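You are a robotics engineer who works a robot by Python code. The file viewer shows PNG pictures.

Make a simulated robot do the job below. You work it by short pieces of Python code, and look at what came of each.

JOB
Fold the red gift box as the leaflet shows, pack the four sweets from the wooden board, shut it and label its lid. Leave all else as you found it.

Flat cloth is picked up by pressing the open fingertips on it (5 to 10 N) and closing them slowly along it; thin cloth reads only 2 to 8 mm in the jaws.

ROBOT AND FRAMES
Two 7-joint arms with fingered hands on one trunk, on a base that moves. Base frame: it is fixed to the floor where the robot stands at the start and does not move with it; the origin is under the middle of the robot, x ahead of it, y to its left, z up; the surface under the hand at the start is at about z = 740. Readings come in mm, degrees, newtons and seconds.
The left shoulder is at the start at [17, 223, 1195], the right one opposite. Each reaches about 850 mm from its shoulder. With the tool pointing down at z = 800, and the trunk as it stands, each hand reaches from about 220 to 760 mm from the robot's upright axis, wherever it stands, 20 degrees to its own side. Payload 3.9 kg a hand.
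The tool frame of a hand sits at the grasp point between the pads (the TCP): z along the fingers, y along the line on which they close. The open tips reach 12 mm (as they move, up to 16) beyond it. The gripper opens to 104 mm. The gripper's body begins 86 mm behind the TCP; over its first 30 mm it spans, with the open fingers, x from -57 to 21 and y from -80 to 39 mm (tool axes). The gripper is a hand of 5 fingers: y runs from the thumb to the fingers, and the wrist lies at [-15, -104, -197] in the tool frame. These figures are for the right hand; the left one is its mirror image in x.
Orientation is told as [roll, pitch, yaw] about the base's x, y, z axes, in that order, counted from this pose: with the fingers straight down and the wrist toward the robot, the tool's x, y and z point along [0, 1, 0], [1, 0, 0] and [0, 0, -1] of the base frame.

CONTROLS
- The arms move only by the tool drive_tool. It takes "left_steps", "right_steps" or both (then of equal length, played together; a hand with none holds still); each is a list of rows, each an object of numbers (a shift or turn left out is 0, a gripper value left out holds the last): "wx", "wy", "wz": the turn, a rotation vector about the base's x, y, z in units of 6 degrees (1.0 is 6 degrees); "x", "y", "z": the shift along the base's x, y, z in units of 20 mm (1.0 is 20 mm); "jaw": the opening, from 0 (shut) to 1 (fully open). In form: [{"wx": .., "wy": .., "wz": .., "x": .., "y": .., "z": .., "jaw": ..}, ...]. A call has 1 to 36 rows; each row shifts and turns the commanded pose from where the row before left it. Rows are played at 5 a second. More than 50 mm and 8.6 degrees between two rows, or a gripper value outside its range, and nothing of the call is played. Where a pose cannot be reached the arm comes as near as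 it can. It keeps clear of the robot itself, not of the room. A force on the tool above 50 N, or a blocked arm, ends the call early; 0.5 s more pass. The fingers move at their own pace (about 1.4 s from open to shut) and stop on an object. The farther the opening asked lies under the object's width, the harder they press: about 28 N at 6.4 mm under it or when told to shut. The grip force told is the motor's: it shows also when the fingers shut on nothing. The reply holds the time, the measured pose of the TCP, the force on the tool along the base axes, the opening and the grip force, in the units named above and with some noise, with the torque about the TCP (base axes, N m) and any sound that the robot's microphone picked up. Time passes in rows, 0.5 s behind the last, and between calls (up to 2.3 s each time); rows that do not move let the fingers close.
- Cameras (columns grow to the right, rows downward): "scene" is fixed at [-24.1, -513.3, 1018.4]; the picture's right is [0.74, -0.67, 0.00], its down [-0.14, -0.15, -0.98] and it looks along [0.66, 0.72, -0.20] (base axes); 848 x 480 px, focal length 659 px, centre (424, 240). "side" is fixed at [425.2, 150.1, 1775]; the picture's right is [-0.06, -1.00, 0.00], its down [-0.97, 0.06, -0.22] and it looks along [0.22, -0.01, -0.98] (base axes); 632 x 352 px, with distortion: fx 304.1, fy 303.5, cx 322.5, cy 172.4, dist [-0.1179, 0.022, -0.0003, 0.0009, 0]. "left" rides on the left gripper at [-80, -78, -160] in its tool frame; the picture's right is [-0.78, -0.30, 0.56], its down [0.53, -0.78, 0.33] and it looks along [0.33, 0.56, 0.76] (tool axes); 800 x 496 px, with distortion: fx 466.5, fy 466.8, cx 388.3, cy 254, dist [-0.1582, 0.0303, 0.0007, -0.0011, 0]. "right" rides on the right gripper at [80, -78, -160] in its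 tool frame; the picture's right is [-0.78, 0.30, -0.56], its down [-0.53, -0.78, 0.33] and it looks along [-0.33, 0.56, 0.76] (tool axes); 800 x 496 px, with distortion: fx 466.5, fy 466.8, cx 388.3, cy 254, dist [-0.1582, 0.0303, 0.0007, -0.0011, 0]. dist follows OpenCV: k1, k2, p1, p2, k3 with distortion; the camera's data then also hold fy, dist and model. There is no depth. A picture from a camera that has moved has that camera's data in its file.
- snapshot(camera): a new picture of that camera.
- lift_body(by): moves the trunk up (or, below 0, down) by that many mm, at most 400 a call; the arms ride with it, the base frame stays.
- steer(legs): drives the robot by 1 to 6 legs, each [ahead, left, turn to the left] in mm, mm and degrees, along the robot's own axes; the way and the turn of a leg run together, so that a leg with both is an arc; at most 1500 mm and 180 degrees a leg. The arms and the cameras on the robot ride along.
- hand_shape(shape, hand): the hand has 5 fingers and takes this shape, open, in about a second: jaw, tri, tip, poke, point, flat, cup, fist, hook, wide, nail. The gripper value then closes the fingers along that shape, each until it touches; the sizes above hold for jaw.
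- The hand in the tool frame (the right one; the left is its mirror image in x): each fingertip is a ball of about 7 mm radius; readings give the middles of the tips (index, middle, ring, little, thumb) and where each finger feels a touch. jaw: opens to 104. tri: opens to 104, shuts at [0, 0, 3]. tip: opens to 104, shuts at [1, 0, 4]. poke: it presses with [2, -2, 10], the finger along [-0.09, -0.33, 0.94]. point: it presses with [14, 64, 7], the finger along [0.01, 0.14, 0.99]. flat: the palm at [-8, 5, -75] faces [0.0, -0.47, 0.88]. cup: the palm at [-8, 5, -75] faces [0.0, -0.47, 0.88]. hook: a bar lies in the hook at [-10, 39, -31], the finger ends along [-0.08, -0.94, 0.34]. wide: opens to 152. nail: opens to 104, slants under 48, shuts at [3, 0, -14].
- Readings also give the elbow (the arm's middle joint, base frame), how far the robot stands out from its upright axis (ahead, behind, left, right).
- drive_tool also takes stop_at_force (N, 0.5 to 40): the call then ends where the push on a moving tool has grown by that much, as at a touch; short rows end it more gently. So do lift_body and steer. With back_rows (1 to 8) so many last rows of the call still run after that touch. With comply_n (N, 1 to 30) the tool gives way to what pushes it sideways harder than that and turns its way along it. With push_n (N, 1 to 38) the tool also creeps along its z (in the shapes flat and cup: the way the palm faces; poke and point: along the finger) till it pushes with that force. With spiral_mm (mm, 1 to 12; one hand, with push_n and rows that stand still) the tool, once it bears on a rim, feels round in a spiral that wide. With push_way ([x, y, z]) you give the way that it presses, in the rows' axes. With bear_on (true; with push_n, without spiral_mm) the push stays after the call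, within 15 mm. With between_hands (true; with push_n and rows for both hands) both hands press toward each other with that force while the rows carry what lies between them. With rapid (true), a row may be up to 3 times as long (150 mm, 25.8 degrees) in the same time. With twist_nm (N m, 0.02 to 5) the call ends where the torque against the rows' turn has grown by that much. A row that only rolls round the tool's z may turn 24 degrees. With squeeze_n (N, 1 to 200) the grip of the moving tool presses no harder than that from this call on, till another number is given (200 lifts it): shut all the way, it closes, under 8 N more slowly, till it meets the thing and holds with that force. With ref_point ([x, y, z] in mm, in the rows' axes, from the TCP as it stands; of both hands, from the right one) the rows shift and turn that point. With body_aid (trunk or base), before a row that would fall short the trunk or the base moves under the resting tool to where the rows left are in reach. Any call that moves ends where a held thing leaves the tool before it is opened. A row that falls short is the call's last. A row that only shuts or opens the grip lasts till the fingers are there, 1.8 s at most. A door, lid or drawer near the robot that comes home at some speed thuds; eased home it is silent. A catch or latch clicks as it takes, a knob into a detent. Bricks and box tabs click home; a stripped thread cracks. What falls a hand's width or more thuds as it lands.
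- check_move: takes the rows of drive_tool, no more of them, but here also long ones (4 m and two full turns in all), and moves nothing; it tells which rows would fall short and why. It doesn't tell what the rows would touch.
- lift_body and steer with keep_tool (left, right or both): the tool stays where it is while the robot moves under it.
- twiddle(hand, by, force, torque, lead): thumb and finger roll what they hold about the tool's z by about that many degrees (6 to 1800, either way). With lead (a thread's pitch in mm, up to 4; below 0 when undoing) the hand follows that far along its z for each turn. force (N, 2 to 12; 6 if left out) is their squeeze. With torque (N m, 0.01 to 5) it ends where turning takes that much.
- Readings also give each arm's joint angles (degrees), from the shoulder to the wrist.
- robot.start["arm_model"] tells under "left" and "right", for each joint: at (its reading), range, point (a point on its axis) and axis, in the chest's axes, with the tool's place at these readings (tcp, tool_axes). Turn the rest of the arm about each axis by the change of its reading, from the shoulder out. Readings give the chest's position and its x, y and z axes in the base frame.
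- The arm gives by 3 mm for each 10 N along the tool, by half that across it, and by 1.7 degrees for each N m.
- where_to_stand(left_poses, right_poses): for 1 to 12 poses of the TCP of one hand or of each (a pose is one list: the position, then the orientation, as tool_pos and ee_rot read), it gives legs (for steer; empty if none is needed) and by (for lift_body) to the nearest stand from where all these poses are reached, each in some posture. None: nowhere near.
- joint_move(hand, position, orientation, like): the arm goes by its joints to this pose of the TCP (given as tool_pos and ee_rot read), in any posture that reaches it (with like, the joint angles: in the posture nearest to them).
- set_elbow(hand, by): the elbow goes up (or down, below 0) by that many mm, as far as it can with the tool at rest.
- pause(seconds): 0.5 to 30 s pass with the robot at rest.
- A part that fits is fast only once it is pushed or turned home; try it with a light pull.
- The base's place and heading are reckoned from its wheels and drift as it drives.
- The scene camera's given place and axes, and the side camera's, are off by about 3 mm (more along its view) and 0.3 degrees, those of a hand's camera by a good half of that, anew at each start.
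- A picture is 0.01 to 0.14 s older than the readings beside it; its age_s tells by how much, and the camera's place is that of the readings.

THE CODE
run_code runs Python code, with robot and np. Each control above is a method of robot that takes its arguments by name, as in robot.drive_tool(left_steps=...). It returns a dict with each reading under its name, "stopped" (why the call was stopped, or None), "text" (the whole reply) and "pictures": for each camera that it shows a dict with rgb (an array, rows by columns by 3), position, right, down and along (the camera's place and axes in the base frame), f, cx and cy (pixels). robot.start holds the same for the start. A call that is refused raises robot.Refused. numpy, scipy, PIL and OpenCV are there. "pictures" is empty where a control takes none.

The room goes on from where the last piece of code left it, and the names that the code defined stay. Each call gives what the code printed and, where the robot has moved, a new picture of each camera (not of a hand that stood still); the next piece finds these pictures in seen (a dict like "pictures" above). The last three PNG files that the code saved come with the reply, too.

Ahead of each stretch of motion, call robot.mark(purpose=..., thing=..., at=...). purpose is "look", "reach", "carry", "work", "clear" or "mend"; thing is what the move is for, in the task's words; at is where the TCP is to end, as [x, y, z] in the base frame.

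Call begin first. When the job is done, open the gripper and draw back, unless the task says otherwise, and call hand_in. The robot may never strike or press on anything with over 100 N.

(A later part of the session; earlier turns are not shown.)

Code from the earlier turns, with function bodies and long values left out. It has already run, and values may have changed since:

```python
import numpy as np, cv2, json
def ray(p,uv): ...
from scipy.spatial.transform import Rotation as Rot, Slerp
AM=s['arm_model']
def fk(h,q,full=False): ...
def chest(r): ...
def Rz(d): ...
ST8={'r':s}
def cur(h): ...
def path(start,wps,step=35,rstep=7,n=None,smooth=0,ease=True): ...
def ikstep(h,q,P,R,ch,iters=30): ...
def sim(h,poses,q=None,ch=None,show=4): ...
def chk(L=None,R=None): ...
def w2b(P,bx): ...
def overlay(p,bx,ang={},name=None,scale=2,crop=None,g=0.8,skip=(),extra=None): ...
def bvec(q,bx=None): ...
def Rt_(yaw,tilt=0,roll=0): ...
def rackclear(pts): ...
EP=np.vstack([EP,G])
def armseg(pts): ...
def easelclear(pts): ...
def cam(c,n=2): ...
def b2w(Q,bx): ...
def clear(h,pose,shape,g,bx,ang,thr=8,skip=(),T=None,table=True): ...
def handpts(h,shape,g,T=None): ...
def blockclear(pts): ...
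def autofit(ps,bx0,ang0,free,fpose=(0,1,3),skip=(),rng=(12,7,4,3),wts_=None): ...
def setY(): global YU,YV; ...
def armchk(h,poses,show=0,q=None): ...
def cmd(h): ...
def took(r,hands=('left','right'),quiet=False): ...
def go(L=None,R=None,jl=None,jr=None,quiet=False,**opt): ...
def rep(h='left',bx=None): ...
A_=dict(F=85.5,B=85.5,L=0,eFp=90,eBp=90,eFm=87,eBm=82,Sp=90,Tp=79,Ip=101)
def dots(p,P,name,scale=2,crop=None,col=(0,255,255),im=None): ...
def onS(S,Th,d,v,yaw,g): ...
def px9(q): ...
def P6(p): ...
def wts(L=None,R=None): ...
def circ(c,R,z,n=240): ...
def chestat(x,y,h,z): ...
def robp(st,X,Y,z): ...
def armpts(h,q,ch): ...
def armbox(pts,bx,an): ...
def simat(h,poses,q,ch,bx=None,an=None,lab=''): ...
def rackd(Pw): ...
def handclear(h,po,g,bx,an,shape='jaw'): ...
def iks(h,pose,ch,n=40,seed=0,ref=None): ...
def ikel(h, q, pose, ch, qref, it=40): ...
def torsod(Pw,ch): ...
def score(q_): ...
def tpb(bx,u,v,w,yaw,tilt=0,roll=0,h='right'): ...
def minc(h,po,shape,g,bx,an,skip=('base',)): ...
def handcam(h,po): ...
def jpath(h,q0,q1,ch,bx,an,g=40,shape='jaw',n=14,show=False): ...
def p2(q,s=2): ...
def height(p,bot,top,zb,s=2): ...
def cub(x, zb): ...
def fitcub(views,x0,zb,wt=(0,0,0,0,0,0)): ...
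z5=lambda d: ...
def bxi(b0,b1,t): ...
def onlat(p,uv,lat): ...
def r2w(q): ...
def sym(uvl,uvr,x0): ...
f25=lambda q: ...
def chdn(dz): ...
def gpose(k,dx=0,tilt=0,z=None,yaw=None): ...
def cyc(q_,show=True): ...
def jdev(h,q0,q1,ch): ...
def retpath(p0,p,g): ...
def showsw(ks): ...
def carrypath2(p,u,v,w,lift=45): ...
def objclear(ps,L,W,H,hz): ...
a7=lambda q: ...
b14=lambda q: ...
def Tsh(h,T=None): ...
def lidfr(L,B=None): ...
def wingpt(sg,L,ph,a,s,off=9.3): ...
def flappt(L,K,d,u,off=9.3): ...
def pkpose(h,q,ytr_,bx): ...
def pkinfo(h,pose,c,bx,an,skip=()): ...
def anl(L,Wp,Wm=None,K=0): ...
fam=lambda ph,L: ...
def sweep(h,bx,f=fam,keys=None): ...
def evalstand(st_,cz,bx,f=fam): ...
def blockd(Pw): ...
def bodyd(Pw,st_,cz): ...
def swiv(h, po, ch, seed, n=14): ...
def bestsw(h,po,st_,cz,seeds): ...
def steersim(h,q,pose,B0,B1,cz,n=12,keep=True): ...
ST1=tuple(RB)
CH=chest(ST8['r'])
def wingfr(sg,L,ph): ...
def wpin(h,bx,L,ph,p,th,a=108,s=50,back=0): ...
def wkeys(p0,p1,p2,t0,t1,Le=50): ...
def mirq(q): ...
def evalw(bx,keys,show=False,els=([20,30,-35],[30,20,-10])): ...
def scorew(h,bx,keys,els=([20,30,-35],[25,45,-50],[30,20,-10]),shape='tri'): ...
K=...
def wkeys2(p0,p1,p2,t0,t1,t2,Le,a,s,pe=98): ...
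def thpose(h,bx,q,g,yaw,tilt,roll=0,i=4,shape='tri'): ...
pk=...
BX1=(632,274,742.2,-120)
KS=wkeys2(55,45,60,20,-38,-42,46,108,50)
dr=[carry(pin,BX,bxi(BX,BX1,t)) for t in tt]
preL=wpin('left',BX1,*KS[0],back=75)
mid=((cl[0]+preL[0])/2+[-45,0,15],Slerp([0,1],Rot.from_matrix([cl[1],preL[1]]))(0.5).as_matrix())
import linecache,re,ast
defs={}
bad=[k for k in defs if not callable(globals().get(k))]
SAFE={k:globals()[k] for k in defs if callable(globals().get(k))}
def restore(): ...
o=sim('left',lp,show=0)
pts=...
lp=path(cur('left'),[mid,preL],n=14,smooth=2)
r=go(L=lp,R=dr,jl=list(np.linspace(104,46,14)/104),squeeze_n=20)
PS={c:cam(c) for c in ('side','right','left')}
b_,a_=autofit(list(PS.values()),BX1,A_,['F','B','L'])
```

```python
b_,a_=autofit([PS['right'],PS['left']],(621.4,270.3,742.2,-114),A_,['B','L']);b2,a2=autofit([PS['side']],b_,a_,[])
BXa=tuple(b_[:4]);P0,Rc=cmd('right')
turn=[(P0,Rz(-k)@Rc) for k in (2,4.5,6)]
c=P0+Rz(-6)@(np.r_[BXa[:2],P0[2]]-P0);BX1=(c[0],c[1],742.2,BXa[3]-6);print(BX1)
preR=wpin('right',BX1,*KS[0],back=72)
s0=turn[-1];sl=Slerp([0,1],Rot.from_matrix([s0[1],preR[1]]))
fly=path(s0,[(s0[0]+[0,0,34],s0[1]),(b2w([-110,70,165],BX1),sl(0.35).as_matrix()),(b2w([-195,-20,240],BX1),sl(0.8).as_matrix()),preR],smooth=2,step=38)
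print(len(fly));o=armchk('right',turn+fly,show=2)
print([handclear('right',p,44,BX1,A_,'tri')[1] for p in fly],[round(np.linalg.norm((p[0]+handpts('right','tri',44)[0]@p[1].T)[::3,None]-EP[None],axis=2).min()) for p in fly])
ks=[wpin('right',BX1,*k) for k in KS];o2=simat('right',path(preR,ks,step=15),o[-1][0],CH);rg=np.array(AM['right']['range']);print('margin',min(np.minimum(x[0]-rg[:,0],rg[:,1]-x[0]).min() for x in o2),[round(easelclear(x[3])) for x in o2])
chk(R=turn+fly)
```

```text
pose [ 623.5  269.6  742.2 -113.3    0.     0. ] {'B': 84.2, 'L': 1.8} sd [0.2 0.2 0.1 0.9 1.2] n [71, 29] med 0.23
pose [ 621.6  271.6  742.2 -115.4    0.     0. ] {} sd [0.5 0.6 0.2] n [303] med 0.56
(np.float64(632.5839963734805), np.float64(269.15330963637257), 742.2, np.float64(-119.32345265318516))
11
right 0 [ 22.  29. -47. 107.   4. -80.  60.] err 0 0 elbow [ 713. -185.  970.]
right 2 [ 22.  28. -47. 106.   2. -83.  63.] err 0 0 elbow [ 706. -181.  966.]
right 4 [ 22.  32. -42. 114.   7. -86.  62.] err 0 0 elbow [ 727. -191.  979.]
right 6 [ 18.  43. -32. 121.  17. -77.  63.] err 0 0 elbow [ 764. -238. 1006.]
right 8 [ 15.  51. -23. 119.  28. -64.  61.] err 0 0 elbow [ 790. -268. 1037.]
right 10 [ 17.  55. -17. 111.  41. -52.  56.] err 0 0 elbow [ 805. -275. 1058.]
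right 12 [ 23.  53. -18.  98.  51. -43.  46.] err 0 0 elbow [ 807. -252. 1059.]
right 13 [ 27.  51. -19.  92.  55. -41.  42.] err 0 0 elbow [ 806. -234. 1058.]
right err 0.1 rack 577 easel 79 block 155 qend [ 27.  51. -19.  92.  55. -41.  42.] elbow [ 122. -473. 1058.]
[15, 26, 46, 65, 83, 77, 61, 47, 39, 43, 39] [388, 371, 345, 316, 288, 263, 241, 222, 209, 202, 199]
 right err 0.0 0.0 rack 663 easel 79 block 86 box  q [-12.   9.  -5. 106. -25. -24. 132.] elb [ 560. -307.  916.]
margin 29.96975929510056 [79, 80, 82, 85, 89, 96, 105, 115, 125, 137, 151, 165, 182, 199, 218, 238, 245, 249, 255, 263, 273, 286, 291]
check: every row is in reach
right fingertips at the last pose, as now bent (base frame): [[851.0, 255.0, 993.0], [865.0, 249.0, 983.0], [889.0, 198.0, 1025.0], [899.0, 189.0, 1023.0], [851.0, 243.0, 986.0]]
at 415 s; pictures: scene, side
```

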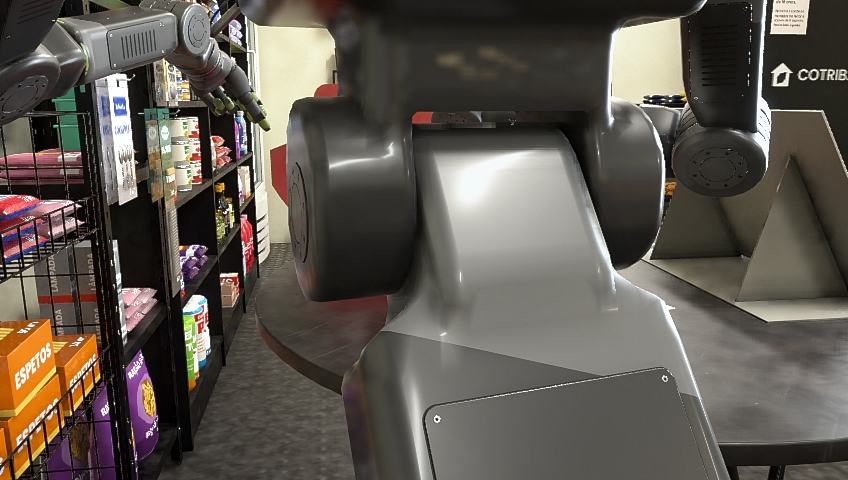

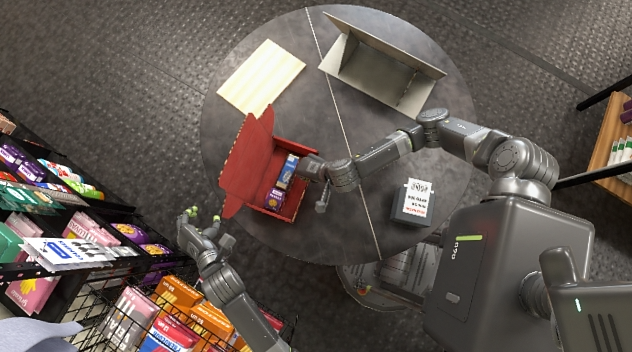

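```python
def tryR(p0,t0,back,dq=None):
    KSr=wkeys2(p0,45,60,t0,-38,-42,46,108,50);pre=wpin('right',BX1,*KSr[0],back=back);sl=Slerp([0,1],Rot.from_matrix([s0[1],pre[1]]))
    pb=w2b(pre[0],BX1)
    fl_=path(s0,[(s0[0]+[0,0,34],s0[1]),(b2w([-95,60,155],BX1),sl(0.35).as_matrix()),(b2w(pb+[14,62,-4],BX1),sl(0.85).as_matrix()),pre],smooth=2,step=38)
    o=sim('right',turn+fl_,show=0);ks=[wpin('right',BX1,*k) for k in KSr];o2=sim('right',path(pre,ks,step=15),q=o[-1][0],ch=CH,show=0)
    print(p0,t0,back,'easel',round(min(easelclear(x[3]) for x in o+o2)),'elb',o[-1][3][3].round(),'block',round(min(blockclear(x[3]) for x in o+o2)),'q',o[-1][0].round(),o2[-1][0].round(),'hand',min(handclear('right',p,44,BX1,A_,'tri')[1] for p in fl_[1:]))
    return fl_,KSr
for p0 in (45,55,65,75):
    for t0 in (20,32):
        tryR(p0,t0,55)
```

```text
45 20 55 easel 77 elb [ 806. -245. 1057.] block 86 q [ 24.  53. -22.  88.  67. -30.  39.] [-12.   9.  -5. 106. -26. -25. 133.] hand 23
45 32 55 easel 78 elb [ 791. -262. 1037.] block 86 q [ 17.  50. -19.  95.  32. -22.  69.] [-12.   5.  -2. 106. -20. -23. 123.] hand 21
55 20 55 easel 79 elb [ 803. -233. 1054.] block 86 q [ 26.  51. -21.  92.  52. -39.  44.] [-11.  10.  -6. 106. -27. -25. 134.] hand 23
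55 32 55 easel 81 elb [ 792. -252. 1038.] block 86 q [ 19.  50. -20.  98.  26. -31.  66.] [-12.   7.  -3. 106. -22. -23. 126.] hand 22
65 20 55 easel 79 elb [ 801. -216. 1052.] block 86 q [ 30.  49. -23.  96.  42. -48.  45.] [-11.  10.  -6. 106. -27. -25. 135.] hand 25
65 32 55 easel 81 elb [ 793. -239. 1039.] block 86 q [ 23.  49. -23. 101.  20. -39.  63.] [-12.   8.  -4. 106. -23. -24. 128.] hand 23
75 20 55 easel 82 elb [ 798. -197. 1052.] block 86 q [ 33.  46. -26.  98.  33. -56.  44.] [-11.  10.  -6. 106. -27. -25. 134.] hand 25
75 32 55 easel 80 elb [ 794. -223. 1041.] block 86 q [ 26.  48. -27. 103.  14. -46.  59.] [-12.   8.  -4. 106. -24. -24. 129.] hand 23
at 415 s; pictures: none, as the robot has not moved
```

```python
print(ST8['r']['trunk travel left (down, up)'])
qt=sim('right',turn,show=0)[-1][0]
def tryR2(dz,de,p0=60,t0=26,back=55):
    ch=(CH[0]+[0,0,dz],CH[1]);q_=qt
    if de:
        c=swiv('right',s0,CH,qt,n=8);z0=armpts('right',qt,CH)[0][3][2]
        # fine steps along the elbow circle
        q_=qt.copy()
        for i in range(200):
            p,r_,P,axs=fk('right',q_,True);J=np.vstack([np.cross(axs,p-P).T/200,axs.T]);nv=np.linalg.svd(J)[2][-1]
            if armpts('right',q_+nv,CH)[0][3][2]>armpts('right',q_,CH)[0][3][2]: nv=-nv
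            q_,e,ea,pts=ikstep('right',q_+nv,s0[0],s0[1],CH)
            if pts[3][2]<z0+de: break
    KSr=wkeys2(p0,45,60,t0,-38,-42,46,108,50);pre=wpin('right',BX1,*KSr[0],back=back);sl=Slerp([0,1],Rot.from_matrix([s0[1],pre[1]]));pb=w2b(pre[0],BX1)
    fl_=path((s0[0]+[0,0,dz],s0[1]),[(s0[0]+[0,0,36],s0[1]),(b2w([-95,60,155],BX1),sl(0.35).as_matrix()),(b2w(pb+[14,62,-4],BX1),sl(0.85).as_matrix()),pre],smooth=2,step=38)
    o=sim('right',fl_,q=q_,ch=ch,show=0);ks=[wpin('right',BX1,*k) for k in KSr];o2=sim('right',path(pre,ks,step=15),q=o[-1][0],ch=ch,show=0)
    tor=min(torsod(armseg(x[3])[8:],ch).min() for x in o2)
    print(dz,de,'easel',round(min(easelclear(x[3]) for x in o+o2)),'elb',o[-1][3][3].round(),'block',round(min(blockclear(x[3]) for x in o+o2)),'torso',round(tor),'q',o[-1][0].round(),o2[-1][0].round())
    return fl_,KSr
for dz,de in ((0,0),(33,0),(0,-15),(0,-30),(33,-15)): tryR2(dz,de)
for dz in (0,33):
    ch=(CH[0]+[0,0,dz],CH[1]);cl=cur('left');o2=sim('left',path((cl[0]+[0,0,dz],cl[1]),[wpin('left',BX1,*KS[0],back=45)]+[wpin('left',BX1,*k) for k in KS],step=15),ch=ch,show=0);print('left',dz,o2[-1][0].round())
    print('pick',bestsw('right',pk,ST1,1237+dz,[[-20,68,-51,86,-4,80,18]]),bestsw('right',(b2w([-20,43,97],BX1),Rt_(BX1[3]+180+150-163,60)),ST1,1237+dz,[[10,30,-30,110,0,30,40],[24,20,-75,83,0,40,40]]))
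```

```text
[-352.0, 40.0]
0 0 easel 79 elb [ 799. -237. 1047.] block 86 torso 105 q [ 25.  50. -22.  97.  36. -39.  54.] [-12.   8.  -4. 106. -24. -24. 130.]
33 0 easel 98 elb [ 799. -240. 1080.] block 95 torso 97 q [ 24.  50. -27.  94.  33. -33.  58.] [-11.   6.  -2.  99. -28. -18. 132.]
0 -15 easel 91 elb [ 778. -229. 1020.] block 83 torso 88 q [ 22.  44. -14.  97.  37. -43.  45.] [-12.   3.   0. 106. -16. -22. 117.]
0 -30 easel 119 elb [ 751. -215.  995.] block 81 torso 61 q [ 20.  36.  -6.  97.  37. -47.  36.] [-12.  -2.   4. 106.  -7. -21. 103.]
33 -15 easel 100 elb [ 780. -236. 1056.] block 95 torso 82 q [ 21.  45. -19.  94.  35. -36.  49.] [-11.   2.   1.  99. -18. -16. 118.]
left 0 [  6.   3. -36.  91. -47. -35. 153.]
pick [(71, [-26, 66, -42, 88, -8, 79, 21], [78, 191, 249, 71, 727], [789, -403, 1099])] [(49, [22, 21, -73, 85, 110, 86, -73], [158, 49, 52, 57, 469], [673, -172, 949])]
left 33 [  2.  -3. -29.  85. -54. -25. 154.]
pick [(66, [-12, 64, -61, 79, -3, 82, 15], [69, 191, 251, 66, 737], [792, -374, 1111])] [(50, [25, 20, -81, 77, 113, 90, -66], [160, 66, 57, 50, 469], [671, -153, 987])]
at 415 s; pictures: none, as the robot has not moved
```

```python
robot.mark(purpose='carry',thing='red gift box, turned toward both hands for shutting',at=s0[0].round().tolist())
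r=go(R=turn+[s0,s0],jr=[None,None,None,20/104,36/104],quiet=True);print(r['stopped'],r['right_finger_gap'],r.get('right_touch'))
robot.mark(purpose='clear',thing='front wall of the red gift box',at=(s0[0]+[0,0,33]).round().tolist())
r=robot.lift_body(by=33);took(r);CH=chest(r);print(CH)
PS={c:cam(c) for c in ('side','right','left')}
b_,a_=autofit([PS['right'],PS['left']],BX1,A_,['B','L']);b2,a2=autofit([PS['side']],b_,a_,[])
overlay(PS['left'],b_,a_,'a.png',2);overlay(PS['right'],b_,a_,'c.png',2)
```

```text
None 37.6 None
t 418.4 stopped None
  left [499.2, 456.8, 1022.9] [-36.1, -13.9, 71.5] F [-0.7, 0.3, -0.7] gap 42.8 gf 0.1 q [44.0, 16.0, -30.0, 79.0, 36.0, -50.0, 38.0]
  right [623.1, 184.1, 837.8] [0.0, 0.0, 53.9] F [-0.7, -0.5, -0.3] gap 37.6 gf 0.1 q [10.0, 13.0, -27.0, 106.0, -9.0, -82.0, 43.0]
  > stops so far: 2, the hardest at 54 N
(array([ 306.9, -196.8, 1270.2]), array([[ 3.711e-01, -9.286e-01,  5.000e-04],
       [ 9.286e-01,  3.711e-01,  1.600e-03],
       [-1.700e-03, -1.000e-04,  1.000e+00]]))
pose [ 627.5  275.2  742.2 -121.7    0.     0. ] {'B': 111.1, 'L': -33.5} sd [0.6 0.6 0.4 0.9 1.4] n [37, 16] med 1.66
pose [ 622.3  273.3  742.2 -114.9    0.     0. ] {} sd [0.5 0.6 0.4] n [236] med 0.53
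at 418 s; pictures: scene, right, left, side, a.png, c.png
```

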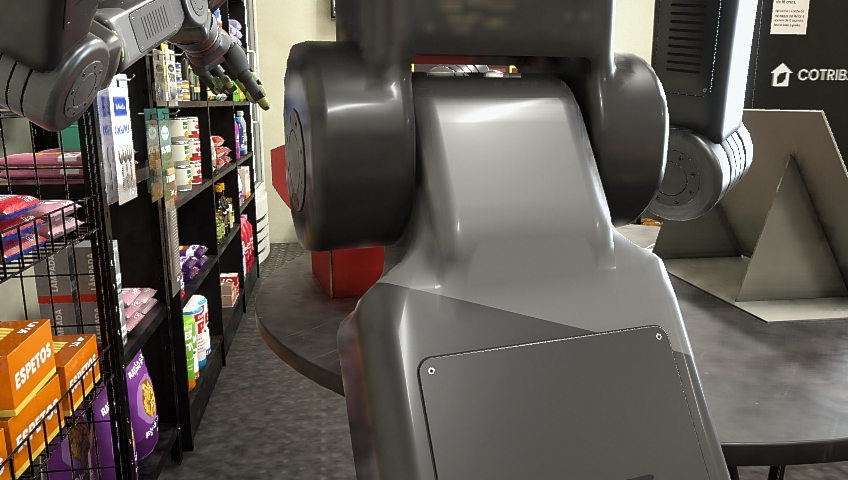

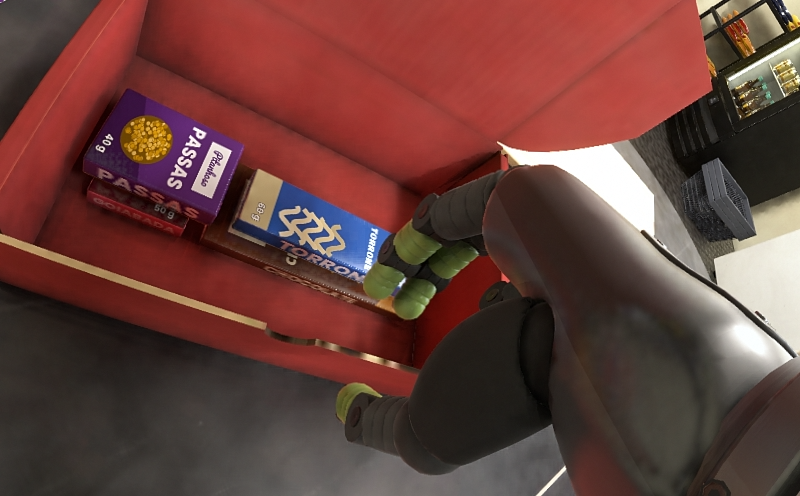

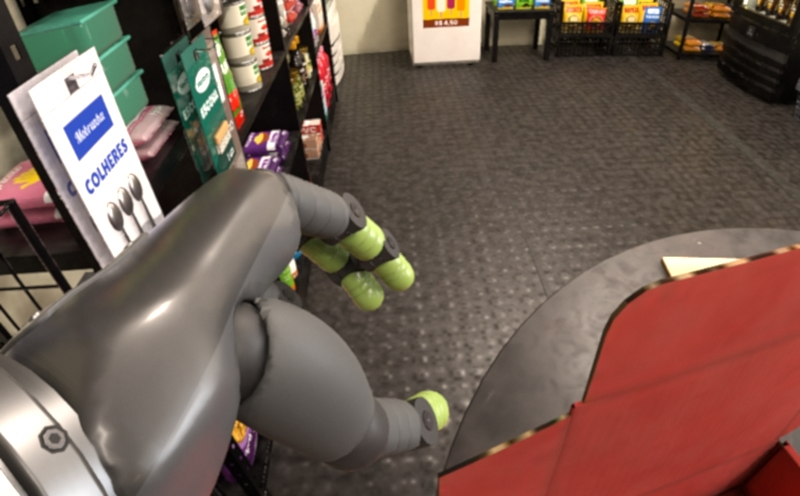

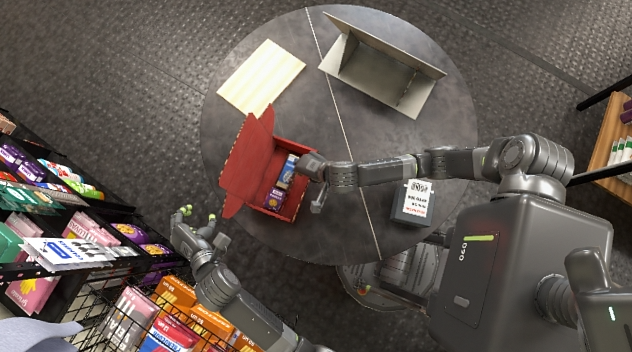

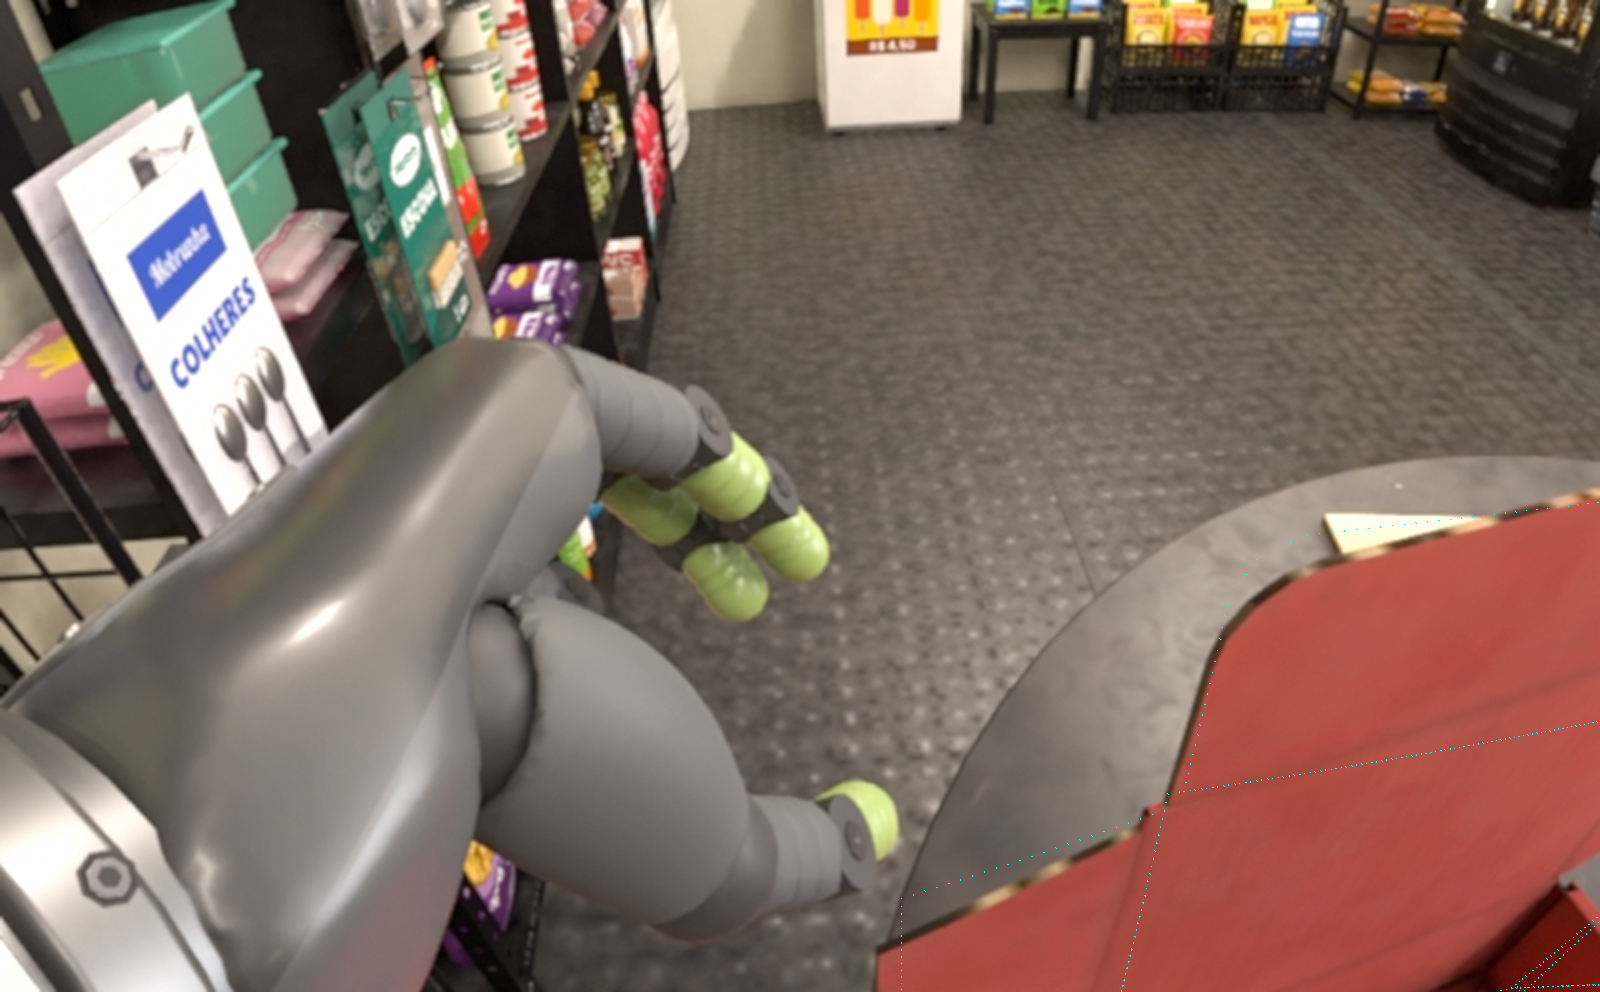

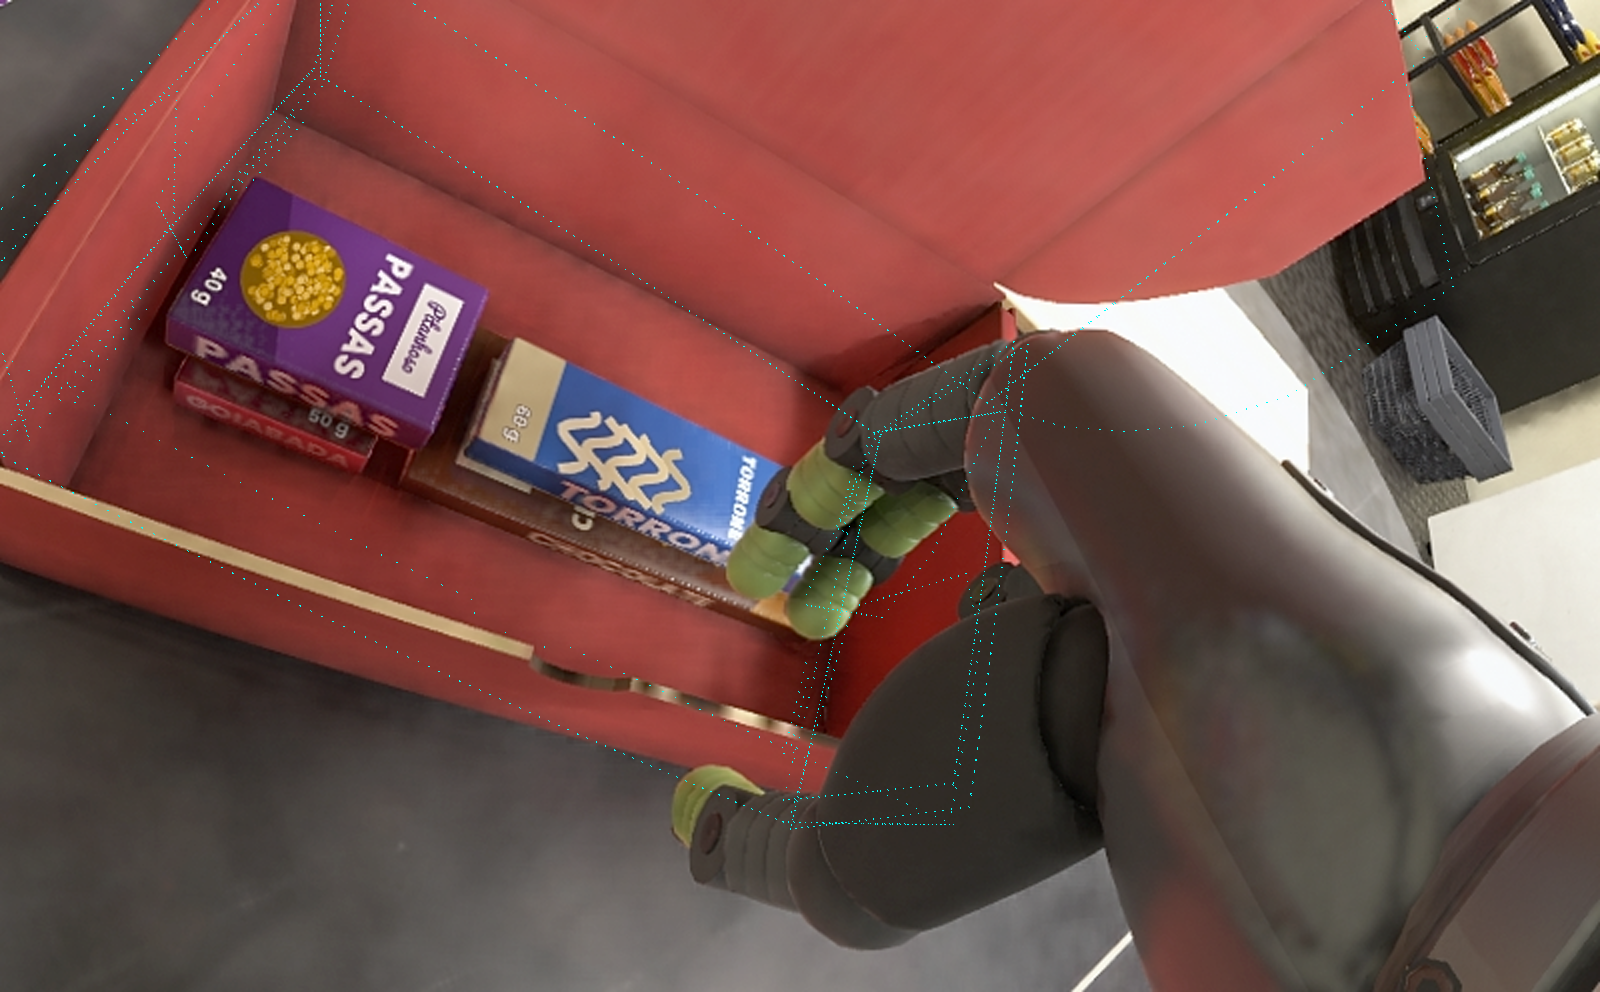

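```python
b_,a_=autofit([PS['right'],PS['left']],(623.5,269.6,742.2,-113.5),A_,['L'])
b_,a_=autofit([PS['right'],PS['left']],b_,a_,['L','B','F'],rng=(4,3,3))
overlay(PS['left'],b_,a_,'a.png',2);overlay(PS['right'],b_,a_,'c.png',2)
def onlid(p,uv,bx,an):
    H,e,n=lidfr(an['L'],an['B']);O=b2w(H,bx);nw=bvec(n,bx);d=ray(p,np.atleast_2d(uv));t=((O-p['position'])@nw)/(d@nw);Q=w2b(p['position']+d*t[:,None],bx)-H
    return np.c_[Q@e,np.abs(Q[:,0])-112].round(1)
print(onlid(PS['right'],p2([(995,283),(1025,296),(1065,303),(1120,303),(1200,290),(1275,273),(1422,178),(1392,0)]),b_,a_))
print(onlid(PS['left'],p2([(878,948),(1138,830),(1145,808),(1168,800),(1222,640),(1255,595),(1300,570)]),b_,a_))
```

```text
pose [ 624.1  268.9  742.2 -113.5    0.     0. ] {'L': -1.3} sd [0.2 0.2 0.1 0.1] n [76, 39] med 0.3
pose [ 624.1  268.9  742.2 -113.5    0.     0. ] {'L': -2.2, 'B': 87.1, 'F': 85.0} sd [ 0.2  0.2  0.1  0.9  0.6 33.3] n [76, 39] med 0.27
[[  4.3   1.1]
 [  6.6  13.3]
 [ 13.2  26.3]
 [ 25.6  40.8]
 [ 47.6  56.6]
 [ 69.3  69.2]
 [123.   68.9]
 [145.7   7.7]]
[[128.6  66. ]
 [151.7   1. ]
 [160.5   0.9]
 [161.1  -5.1]
 [212.8  -6.5]
 [223.4 -11.4]
 [227.3 -20.9]]
at 418 s; pictures: a.png, c.png
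```

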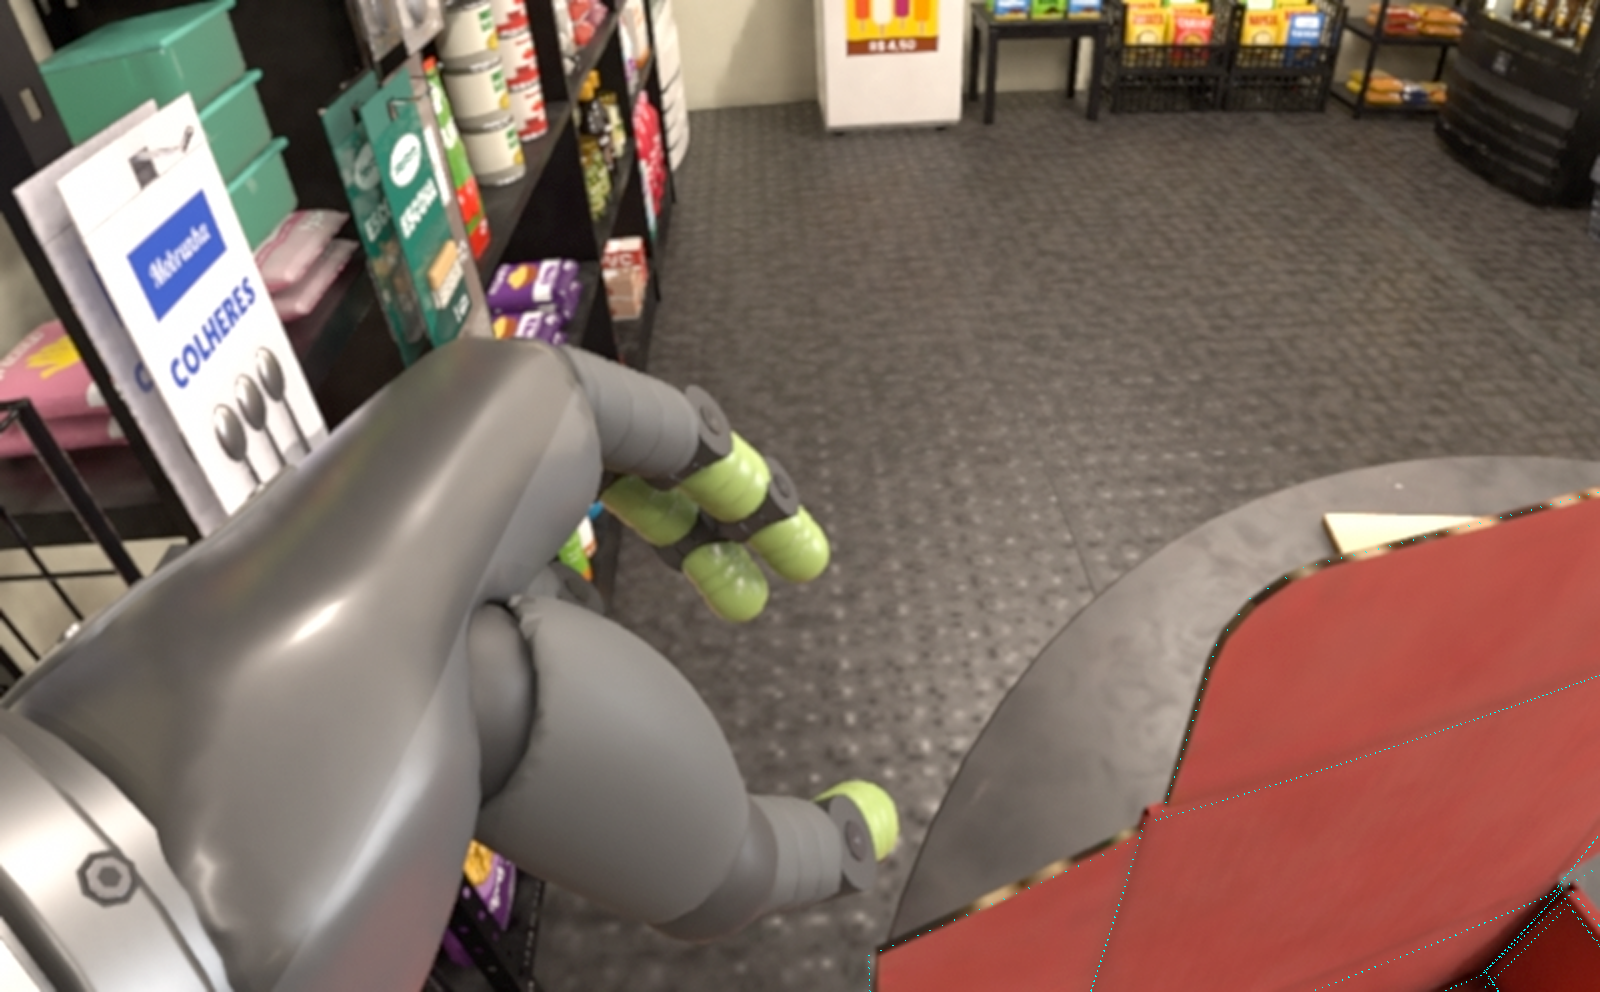

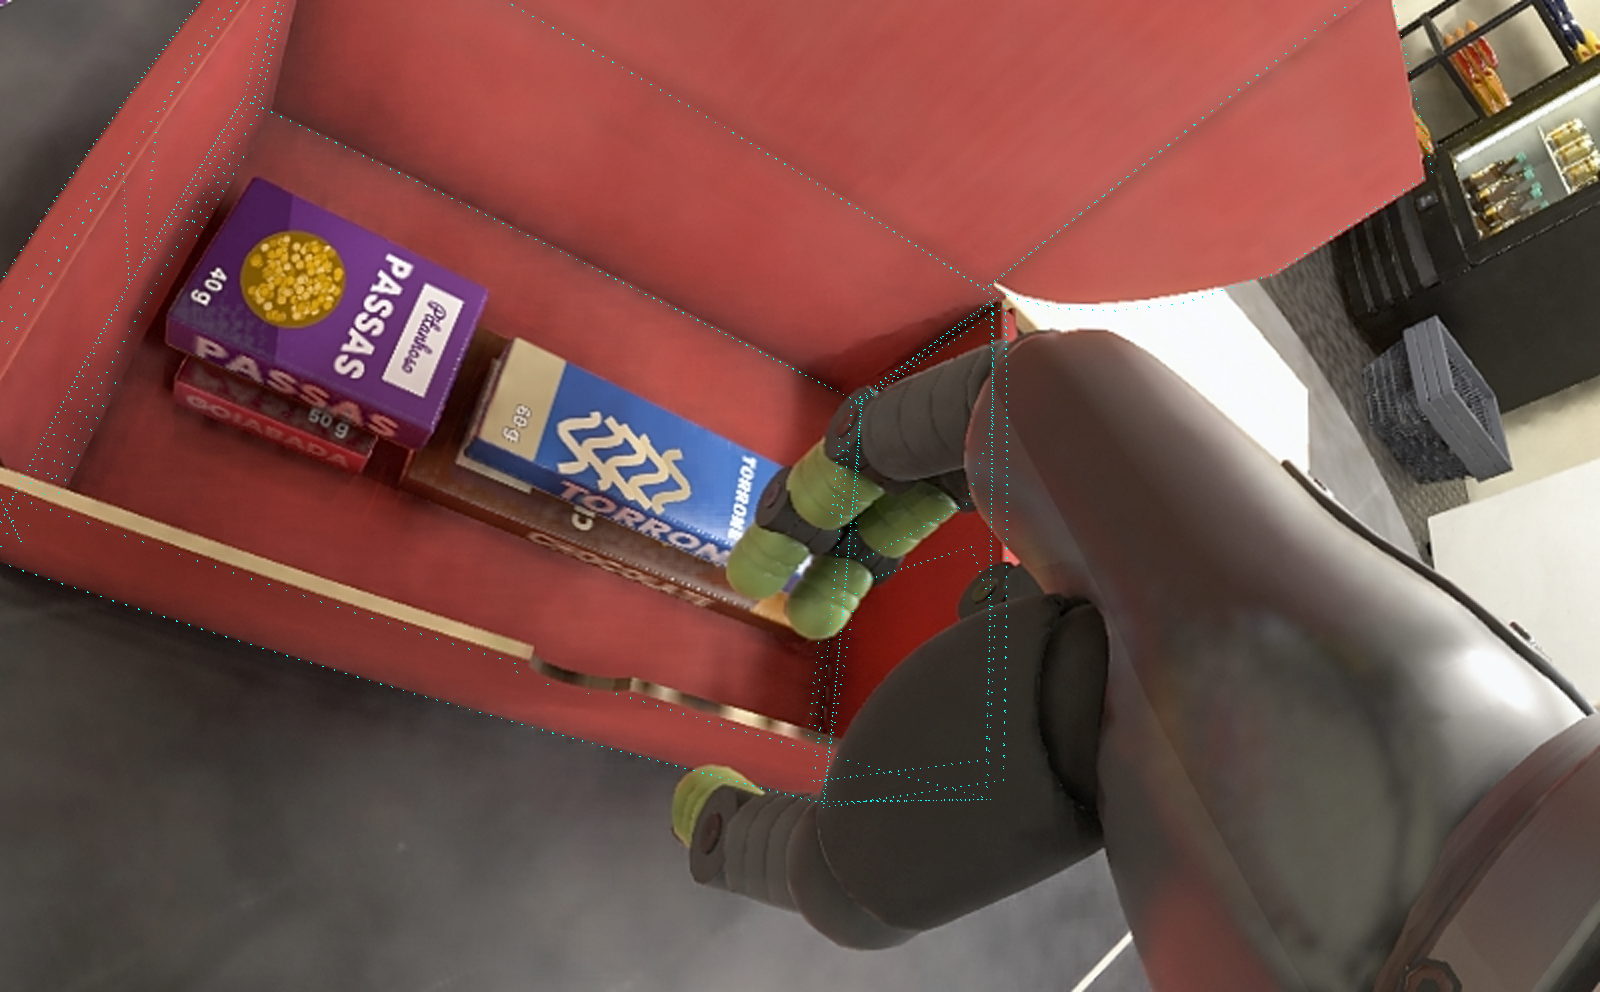

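```python
BX=(624.1,268.9,742.2,-113.5);setY();U=bvec([1,0,0]);V=bvec([0,1,0]);A_['L']=-1.3;BX1=BX
def wkeys3(p0,p1,p2,t0,t1,t2,Le,a,s,pe=98,L0=-1.3):
    return [(L0+(3-L0)*f,pe*f,p0+(p1-p0)*f,t0+(t1-t0)*f,a,s) for f in (0,.2,.4,.6,.8,1)]+[(3+(Le-3)*f,pe,p1+(p2-p1)*f,t1+(t2-t1)*f,a,s) for f in (.25,.5,.75,1)]
def swivto(h,q_,pose,de):
    z0=armpts(h,q_,CH)[0][3][2];q_=np.array(q_,float);sg=np.sign(de)
    for i in range(300):
        if de==0: break
        p,r_,P,axs=fk(h,q_,True);J=np.vstack([np.cross(axs,p-P).T/200,axs.T]);nv=np.linalg.svd(J)[2][-1]
        if (armpts(h,q_+nv,CH)[0][3][2]-armpts(h,q_,CH)[0][3][2])*sg<0: nv=-nv
        q_,e,ea,pts=ikstep(h,q_+nv,pose[0],pose[1],CH)
        if (pts[3][2]-z0-de)*sg>0: break
    return q_
def full(h,prm,de=0,back=55,verbose=True):
    ks=wkeys3(*prm);pre=wpin(h,BX,*ks[0],back=back);c=cur(h);q_=swivto(h,ST8['r'][h+'_joint angles'],c,de);rg=np.array(AM[h]['range'])
    if h=='right':
        sl=Slerp([0,1],Rot.from_matrix([c[1],pre[1]]));pb=w2b(pre[0],BX)
        fl_=path(c,[(b2w([-80,66,150],BX),sl(0.3).as_matrix()),(b2w(pb+[14,62,-4],BX),sl(0.85).as_matrix()),pre],smooth=2,step=38)
    else: fl_=path(c,[pre],step=20)
    o=sim(h,fl_+path(pre,[wpin(h,BX,*k) for k in ks],step=15),q=q_,ch=CH,show=0)
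    if verbose: print(h,prm,de,'err',round(max(x[1] for x in o)),'margin',round(min(np.minimum(x[0]-rg[:,0],rg[:,1]-x[0]).min() for x in o)),'|q6|',round(min(abs(x[0][5]) for x in o)),'easel',round(min(easelclear(x[3]) for x in o)),'rack',round(min(rackclear(x[3]) for x in o)),'block',round(min(blockclear(x[3]) for x in o)),'torso',round(min(torsod(armseg(x[3])[8:],CH).min() for x in o)),o[len(fl_)-1][0].round(),o[-1][0].round())
    return fl_,ks,o
for de in (0,40,80,120):
    for prm in ((55,45,60,20,-38,-42,48,108,50),(55,52,66,20,-40,-44,48,108,50)): full('left',prm,de)
for prm in ((55,45,60,20,-38,-42,48,108,50),(55,52,75,20,-36,-36,48,108,50),(55,50,85,20,-32,-32,48,108,50),(55,52,80,20,-40,-42,48,108,50)):
    for de in (0,20): full('right',prm,de)
```

```text
left (55, 45, 60, 20, -38, -42, 48, 108, 50) 0 err 0 margin 7 |q6| 18 easel 564 rack 179 block 198 torso 0 [ 35.  16. -29.  85.  25. -50.  47.] [ -6. -15. -17.  84. -76. -18. 160.]
left (55, 52, 66, 20, -40, -44, 48, 108, 50) 0 err 0 margin 7 |q6| 24 easel 577 rack 179 block 217 torso 0 [ 35.  16. -29.  85.  25. -50.  47.] [ -4. -12. -20.  89. -48. -24. 137.]
left (55, 45, 60, 20, -38, -42, 48, 108, 50) 40 err 0 margin 2 |q6| 32 easel 564 rack 152 block 213 torso 0 [ 43.  25. -46.  85.  27. -44.  64.] [ -0.  -3. -33.  84. -70. -32. 170.]
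left (55, 52, 66, 20, -40, -44, 48, 108, 50) 40 err 0 margin 13 |q6| 36 easel 577 rack 152 block 234 torso 20 [ 43.  25. -46.  85.  27. -44.  64.] [  3.   2. -37.  89. -51. -36. 159.]
left (55, 45, 60, 20, -38, -42, 48, 108, 50) 80 err 0 margin 0 |q6| 33 easel 564 rack 148 block 214 torso 5 [ 51.  31. -60.  85.  28. -40.  77.] [  1.  -1. -35.  84. -69. -33. 172.]
left (55, 52, 66, 20, -40, -44, 48, 108, 50) 80 err 0 margin 4 |q6| 36 easel 577 rack 148 block 239 torso 48 [ 51.  31. -60.  85.  28. -40.  77.] [  9.   8. -47.  89. -49. -44. 168.]
left (55, 45, 60, 20, -38, -42, 48, 108, 50) 120 err 0 margin 0 |q6| 30 easel 564 rack 153 block 214 torso 5 [ 60.  34. -74.  85.  26. -36.  89.] [  1.  -1. -35.  84. -69. -33. 172.]
left (55, 52, 66, 20, -40, -44, 48, 108, 50) 120 err 0 margin 1 |q6| 30 easel 577 rack 154 block 239 torso 59 [ 60.  34. -74.  85.  26. -36.  89.] [ 11.  10. -51.  89. -48. -46. 171.]
right (55, 45, 60, 20, -38, -42, 48, 108, 50) 0 err 0 margin 19 |q6| 11 easel 146 rack 601 block 86 torso 52 [ 28.  30.  -2.  80.  53. -54.  14.] [-11.   3.   3.  96.  13. -11.  87.]
right (55, 45, 60, 20, -38, -42, 48, 108, 50) 20 err 0 margin 30 |q6| 11 easel 105 rack 601 block 87 torso 104 [ 30.  40. -16.  80.  60. -44.  22.] [-11.   7.  -1.  96.  -5. -11. 110.]
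right (55, 52, 75, 20, -36, -36, 48, 108, 50) 0 err 0 margin 19 |q6| 38 easel 146 rack 601 block 115 torso 54 [ 28.  30.  -2.  80.  53. -54.  14.] [ -8.  -3.   6. 105.  -1. -38.  94.]
right (55, 52, 75, 20, -36, -36, 48, 108, 50) 20 err 0 margin 31 |q6| 39 easel 105 rack 601 block 118 torso 108 [ 30.  40. -16.  80.  60. -44.  22.] [ -8.   8.  -4. 105.  -8. -39. 114.]
right (55, 50, 85, 20, -32, -32, 48, 108, 50) 0 err 0 margin 17 |q6| 49 easel 146 rack 601 block 115 torso 42 [ 28.  30.  -2.  80.  53. -54.  14.] [ -3.  -5.   6. 108.  -7. -55.  96.]
right (55, 50, 85, 20, -32, -32, 48, 108, 50) 20 err 0 margin 30 |q6| 40 easel 105 rack 601 block 117 torso 101 [ 30.  40. -16.  80.  60. -44.  22.] [ -3.   8.  -5. 108.  -7. -57. 112.]
right (55, 52, 80, 20, -40, -42, 48, 108, 50) 0 err 0 margin 21 |q6| 45 easel 146 rack 601 block 114 torso 66 [ 28.  30.  -2.  80.  53. -54.  14.] [ -5.  -0.   8. 105.  13. -45.  85.]
right (55, 52, 80, 20, -40, -42, 48, 108, 50) 20 err 0 margin 31 |q6| 40 easel 105 rack 601 block 121 torso 121 [ 30.  40. -16.  80.  60. -44.  22.] [ -6.  12.  -2. 105.   9. -43. 104.]
at 418 s; pictures: none, as the robot has not moved
```

```python
for de in (0,30):
    for prm in ((55,52,70,20,-48,-52,48,108,50),(55,55,80,20,-48,-50,48,108,50),(55,55,90,20,-46,-46,48,108,50),(55,60,85,20,-44,-46,48,108,50),(55,45,80,20,-44,-46,48,108,50)):
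        f_,ks,o=full('left',prm,de);k=ks[-1]
        print('      ',[c for c in clear('left',wpin('left',BX,*k),'tri',10,BX,anl(48,98),thr=14) if c[2]!='Wp'][:3])
for prm in ((55,48,62,20,-40,-42,48,108,50),(55,50,65,20,-42,-45,48,108,50),(55,50,68,20,-42,-46,48,104,51)):
    f_,ks,o=full('right',prm,0);k=ks[-1]
    print('      ',[[c for c in clear('right',wpin('right',BX,*k),'tri',6,BX,anl(48,98,K=kk),thr=14) if c[2]!='Wm'][:3] for kk in (70,80)])
```

```text
left (55, 52, 70, 20, -48, -52, 48, 108, 50) 0 err 0 margin 9 |q6| 24 easel 609 rack 179 block 245 torso 0 [ 35.  16. -29.  85.  25. -50.  47.] [ -3.  -7. -19.  91. -17. -24. 113.]
       [(11, 'f3', 'Sp'), (11, 'f3', 'Tp')]
left (55, 55, 80, 20, -48, -50, 48, 108, 50) 0 err 0 margin 9 |q6| 40 easel 611 rack 179 block 256 torso 0 [ 35.  16. -29.  85.  25. -50.  47.] [ -0.  -8. -20.  95. -12. -40. 111.]
       []
left (55, 55, 90, 20, -46, -46, 48, 108, 50) 0 err 0 margin 8 |q6| 45 easel 606 rack 179 block 261 torso 0 [ 35.  16. -29.  85.  25. -50.  47.] [  3. -10. -20.  96. -13. -56. 112.]
       []
left (55, 60, 85, 20, -44, -46, 48, 108, 50) 0 err 0 margin 8 |q6| 45 easel 601 rack 179 block 256 torso 0 [ 35.  16. -29.  85.  25. -50.  47.] [  1. -10. -21.  96. -16. -49. 114.]
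       []
left (55, 45, 80, 20, -44, -46, 48, 108, 50) 0 err 0 margin 8 |q6| 42 easel 593 rack 179 block 247 torso 0 [ 35.  16. -29.  85.  25. -50.  47.] [ -1. -10. -21.  95. -20. -42. 117.]
       []
left (55, 52, 70, 20, -48, -52, 48, 108, 50) 30 err 0 margin 18 |q6| 28 easel 609 rack 155 block 258 torso 23 [ 41.  24. -42.  85.  27. -46.  60.] [  1.   1. -29.  91. -27. -28. 134.]
       [(11, 'f3', 'Sp'), (11, 'f3', 'Tp')]
left (55, 55, 80, 20, -48, -50, 48, 108, 50) 30 err 0 margin 18 |q6| 41 easel 611 rack 155 block 276 torso 33 [ 41.  24. -42.  85.  27. -46.  60.] [  4.   2. -31.  95. -15. -43. 129.]
       []
left (55, 55, 90, 20, -46, -46, 48, 108, 50) 30 err 0 margin 17 |q6| 41 easel 606 rack 155 block 288 torso 36 [ 41.  24. -42.  85.  27. -46.  60.] [  8.   0. -31.  96. -10. -59. 127.]
       []
left (55, 60, 85, 20, -44, -46, 48, 108, 50) 30 err 0 margin 16 |q6| 41 easel 601 rack 155 block 279 torso 33 [ 41.  24. -42.  85.  27. -46.  60.] [  7.   1. -32.  96. -15. -53. 130.]
       []
left (55, 45, 80, 20, -44, -46, 48, 108, 50) 30 err 0 margin 17 |q6| 41 easel 593 rack 155 block 267 torso 23 [ 41.  24. -42.  85.  27. -46.  60.] [  4.   0. -32.  95. -22. -47. 133.]
       []
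right (55, 48, 62, 20, -40, -42, 48, 108, 50) 0 err 0 margin 20 |q6| 14 easel 146 rack 601 block 92 torso 61 [ 28.  30.  -2.  80.  53. -54.  14.] [-10.   3.   4.  97.  14. -14.  86.]
       [[(5, 'f3', 'Sm'), (5, 'f3', 'Tm'), (9, 'f3', 'eFm')], [(2, 'th', 'K'), (5, 'f3', 'Sm'), (5, 'f3', 'Tm')]]
right (55, 50, 65, 20, -42, -45, 48, 108, 50) 0 err 0 margin 21 |q6| 19 easel 146 rack 601 block 99 torso 69 [ 28.  30.  -2.  80.  53. -54.  14.] [-10.   5.   4.  98.  23. -19.  80.]
       [[(7, 'f3', 'Sm'), (7, 'f3', 'Tm'), (10, 'th', 'K')], [(4, 'th', 'K'), (7, 'f3', 'Sm'), (7, 'f3', 'Tm')]]
right (55, 50, 68, 20, -42, -46, 48, 104, 51) 0 err 0 margin 22 |q6| 24 easel 145 rack 601 block 104 torso 69 [ 27.  30.  -2.  80.  53. -53.  14.] [ -9.   5.   5.  98.  26. -24.  78.]
       [[(7, 'f3', 'Sm'), (7, 'f3', 'Tm'), (10, 'f3', 'eFm')], [(5, 'th', 'K'), (7, 'f3', 'Sm'), (7, 'f3', 'Tm')]]
at 418 s; pictures: none, as the robot has not moved
```

```python
PL=(55,55,82,20,-46,-48,48,106,50);PR=(55,50,66,20,-42,-45,48,106,50)
KL=wkeys3(*PL);KR=wkeys3(*PR)
def approach():
    c=cur('right');pre=wpin('right',BX,*KR[0],back=55);sl=Slerp([0,1],Rot.from_matrix([c[1],pre[1]]));pb=w2b(pre[0],BX)
    R_=path(c,[(b2w([-80,66,150],BX),sl(0.3).as_matrix()),(b2w(pb+[10,62,-2],BX),sl(0.85).as_matrix()),(b2w(pb+[-4,8,2],BX),pre[1]),wpin('right',BX,*KR[0],back=25),wpin('right',BX,*KR[0])],smooth=1,step=32)
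    n=len(R_);L_=path(cur('left'),[wpin('left',BX,*KL[0],back=50),wpin('left',BX,*KL[0])],n=n,smooth=1)
    return L_,R_
L_,R_=approach();print(len(R_))
for h,X in (('left',L_),('right',R_)): print(h,[min([c[0] for c in clear(h,p,'tri',42,BX,A_,thr=60)]+[60]) for p in X])
sw=lambda h,ks:path(wpin(h,BX,*ks[0]),[wpin(h,BX,*k) for k in ks[1:]],n=18)
chk(L_+sw('left',KL),R_+sw('right',KR))
```

```text
13
left [53, 47, 40, 33, 28, 24, 21, 19, 18, 18, 18, 18, 18]
right [25, 40, 58, 60, 60, 60, 47, 36, 26, 24, 21, 17, 18]
check: every row is in reach
left fingertips at the last pose, as now bent (base frame): [[506.0, 314.0, 854.0], [504.0, 303.0, 839.0], [464.0, 250.0, 866.0], [457.0, 240.0, 859.0], [529.0, 263.0, 878.0]]
right fingertips at the last pose, as now bent (base frame): [[735.0, 211.0, 860.0], [730.0, 206.0, 844.0], [716.0, 139.0, 851.0], [714.0, 130.0, 842.0], [687.0, 195.0, 869.0]]
at 418 s; pictures: scene, side
```

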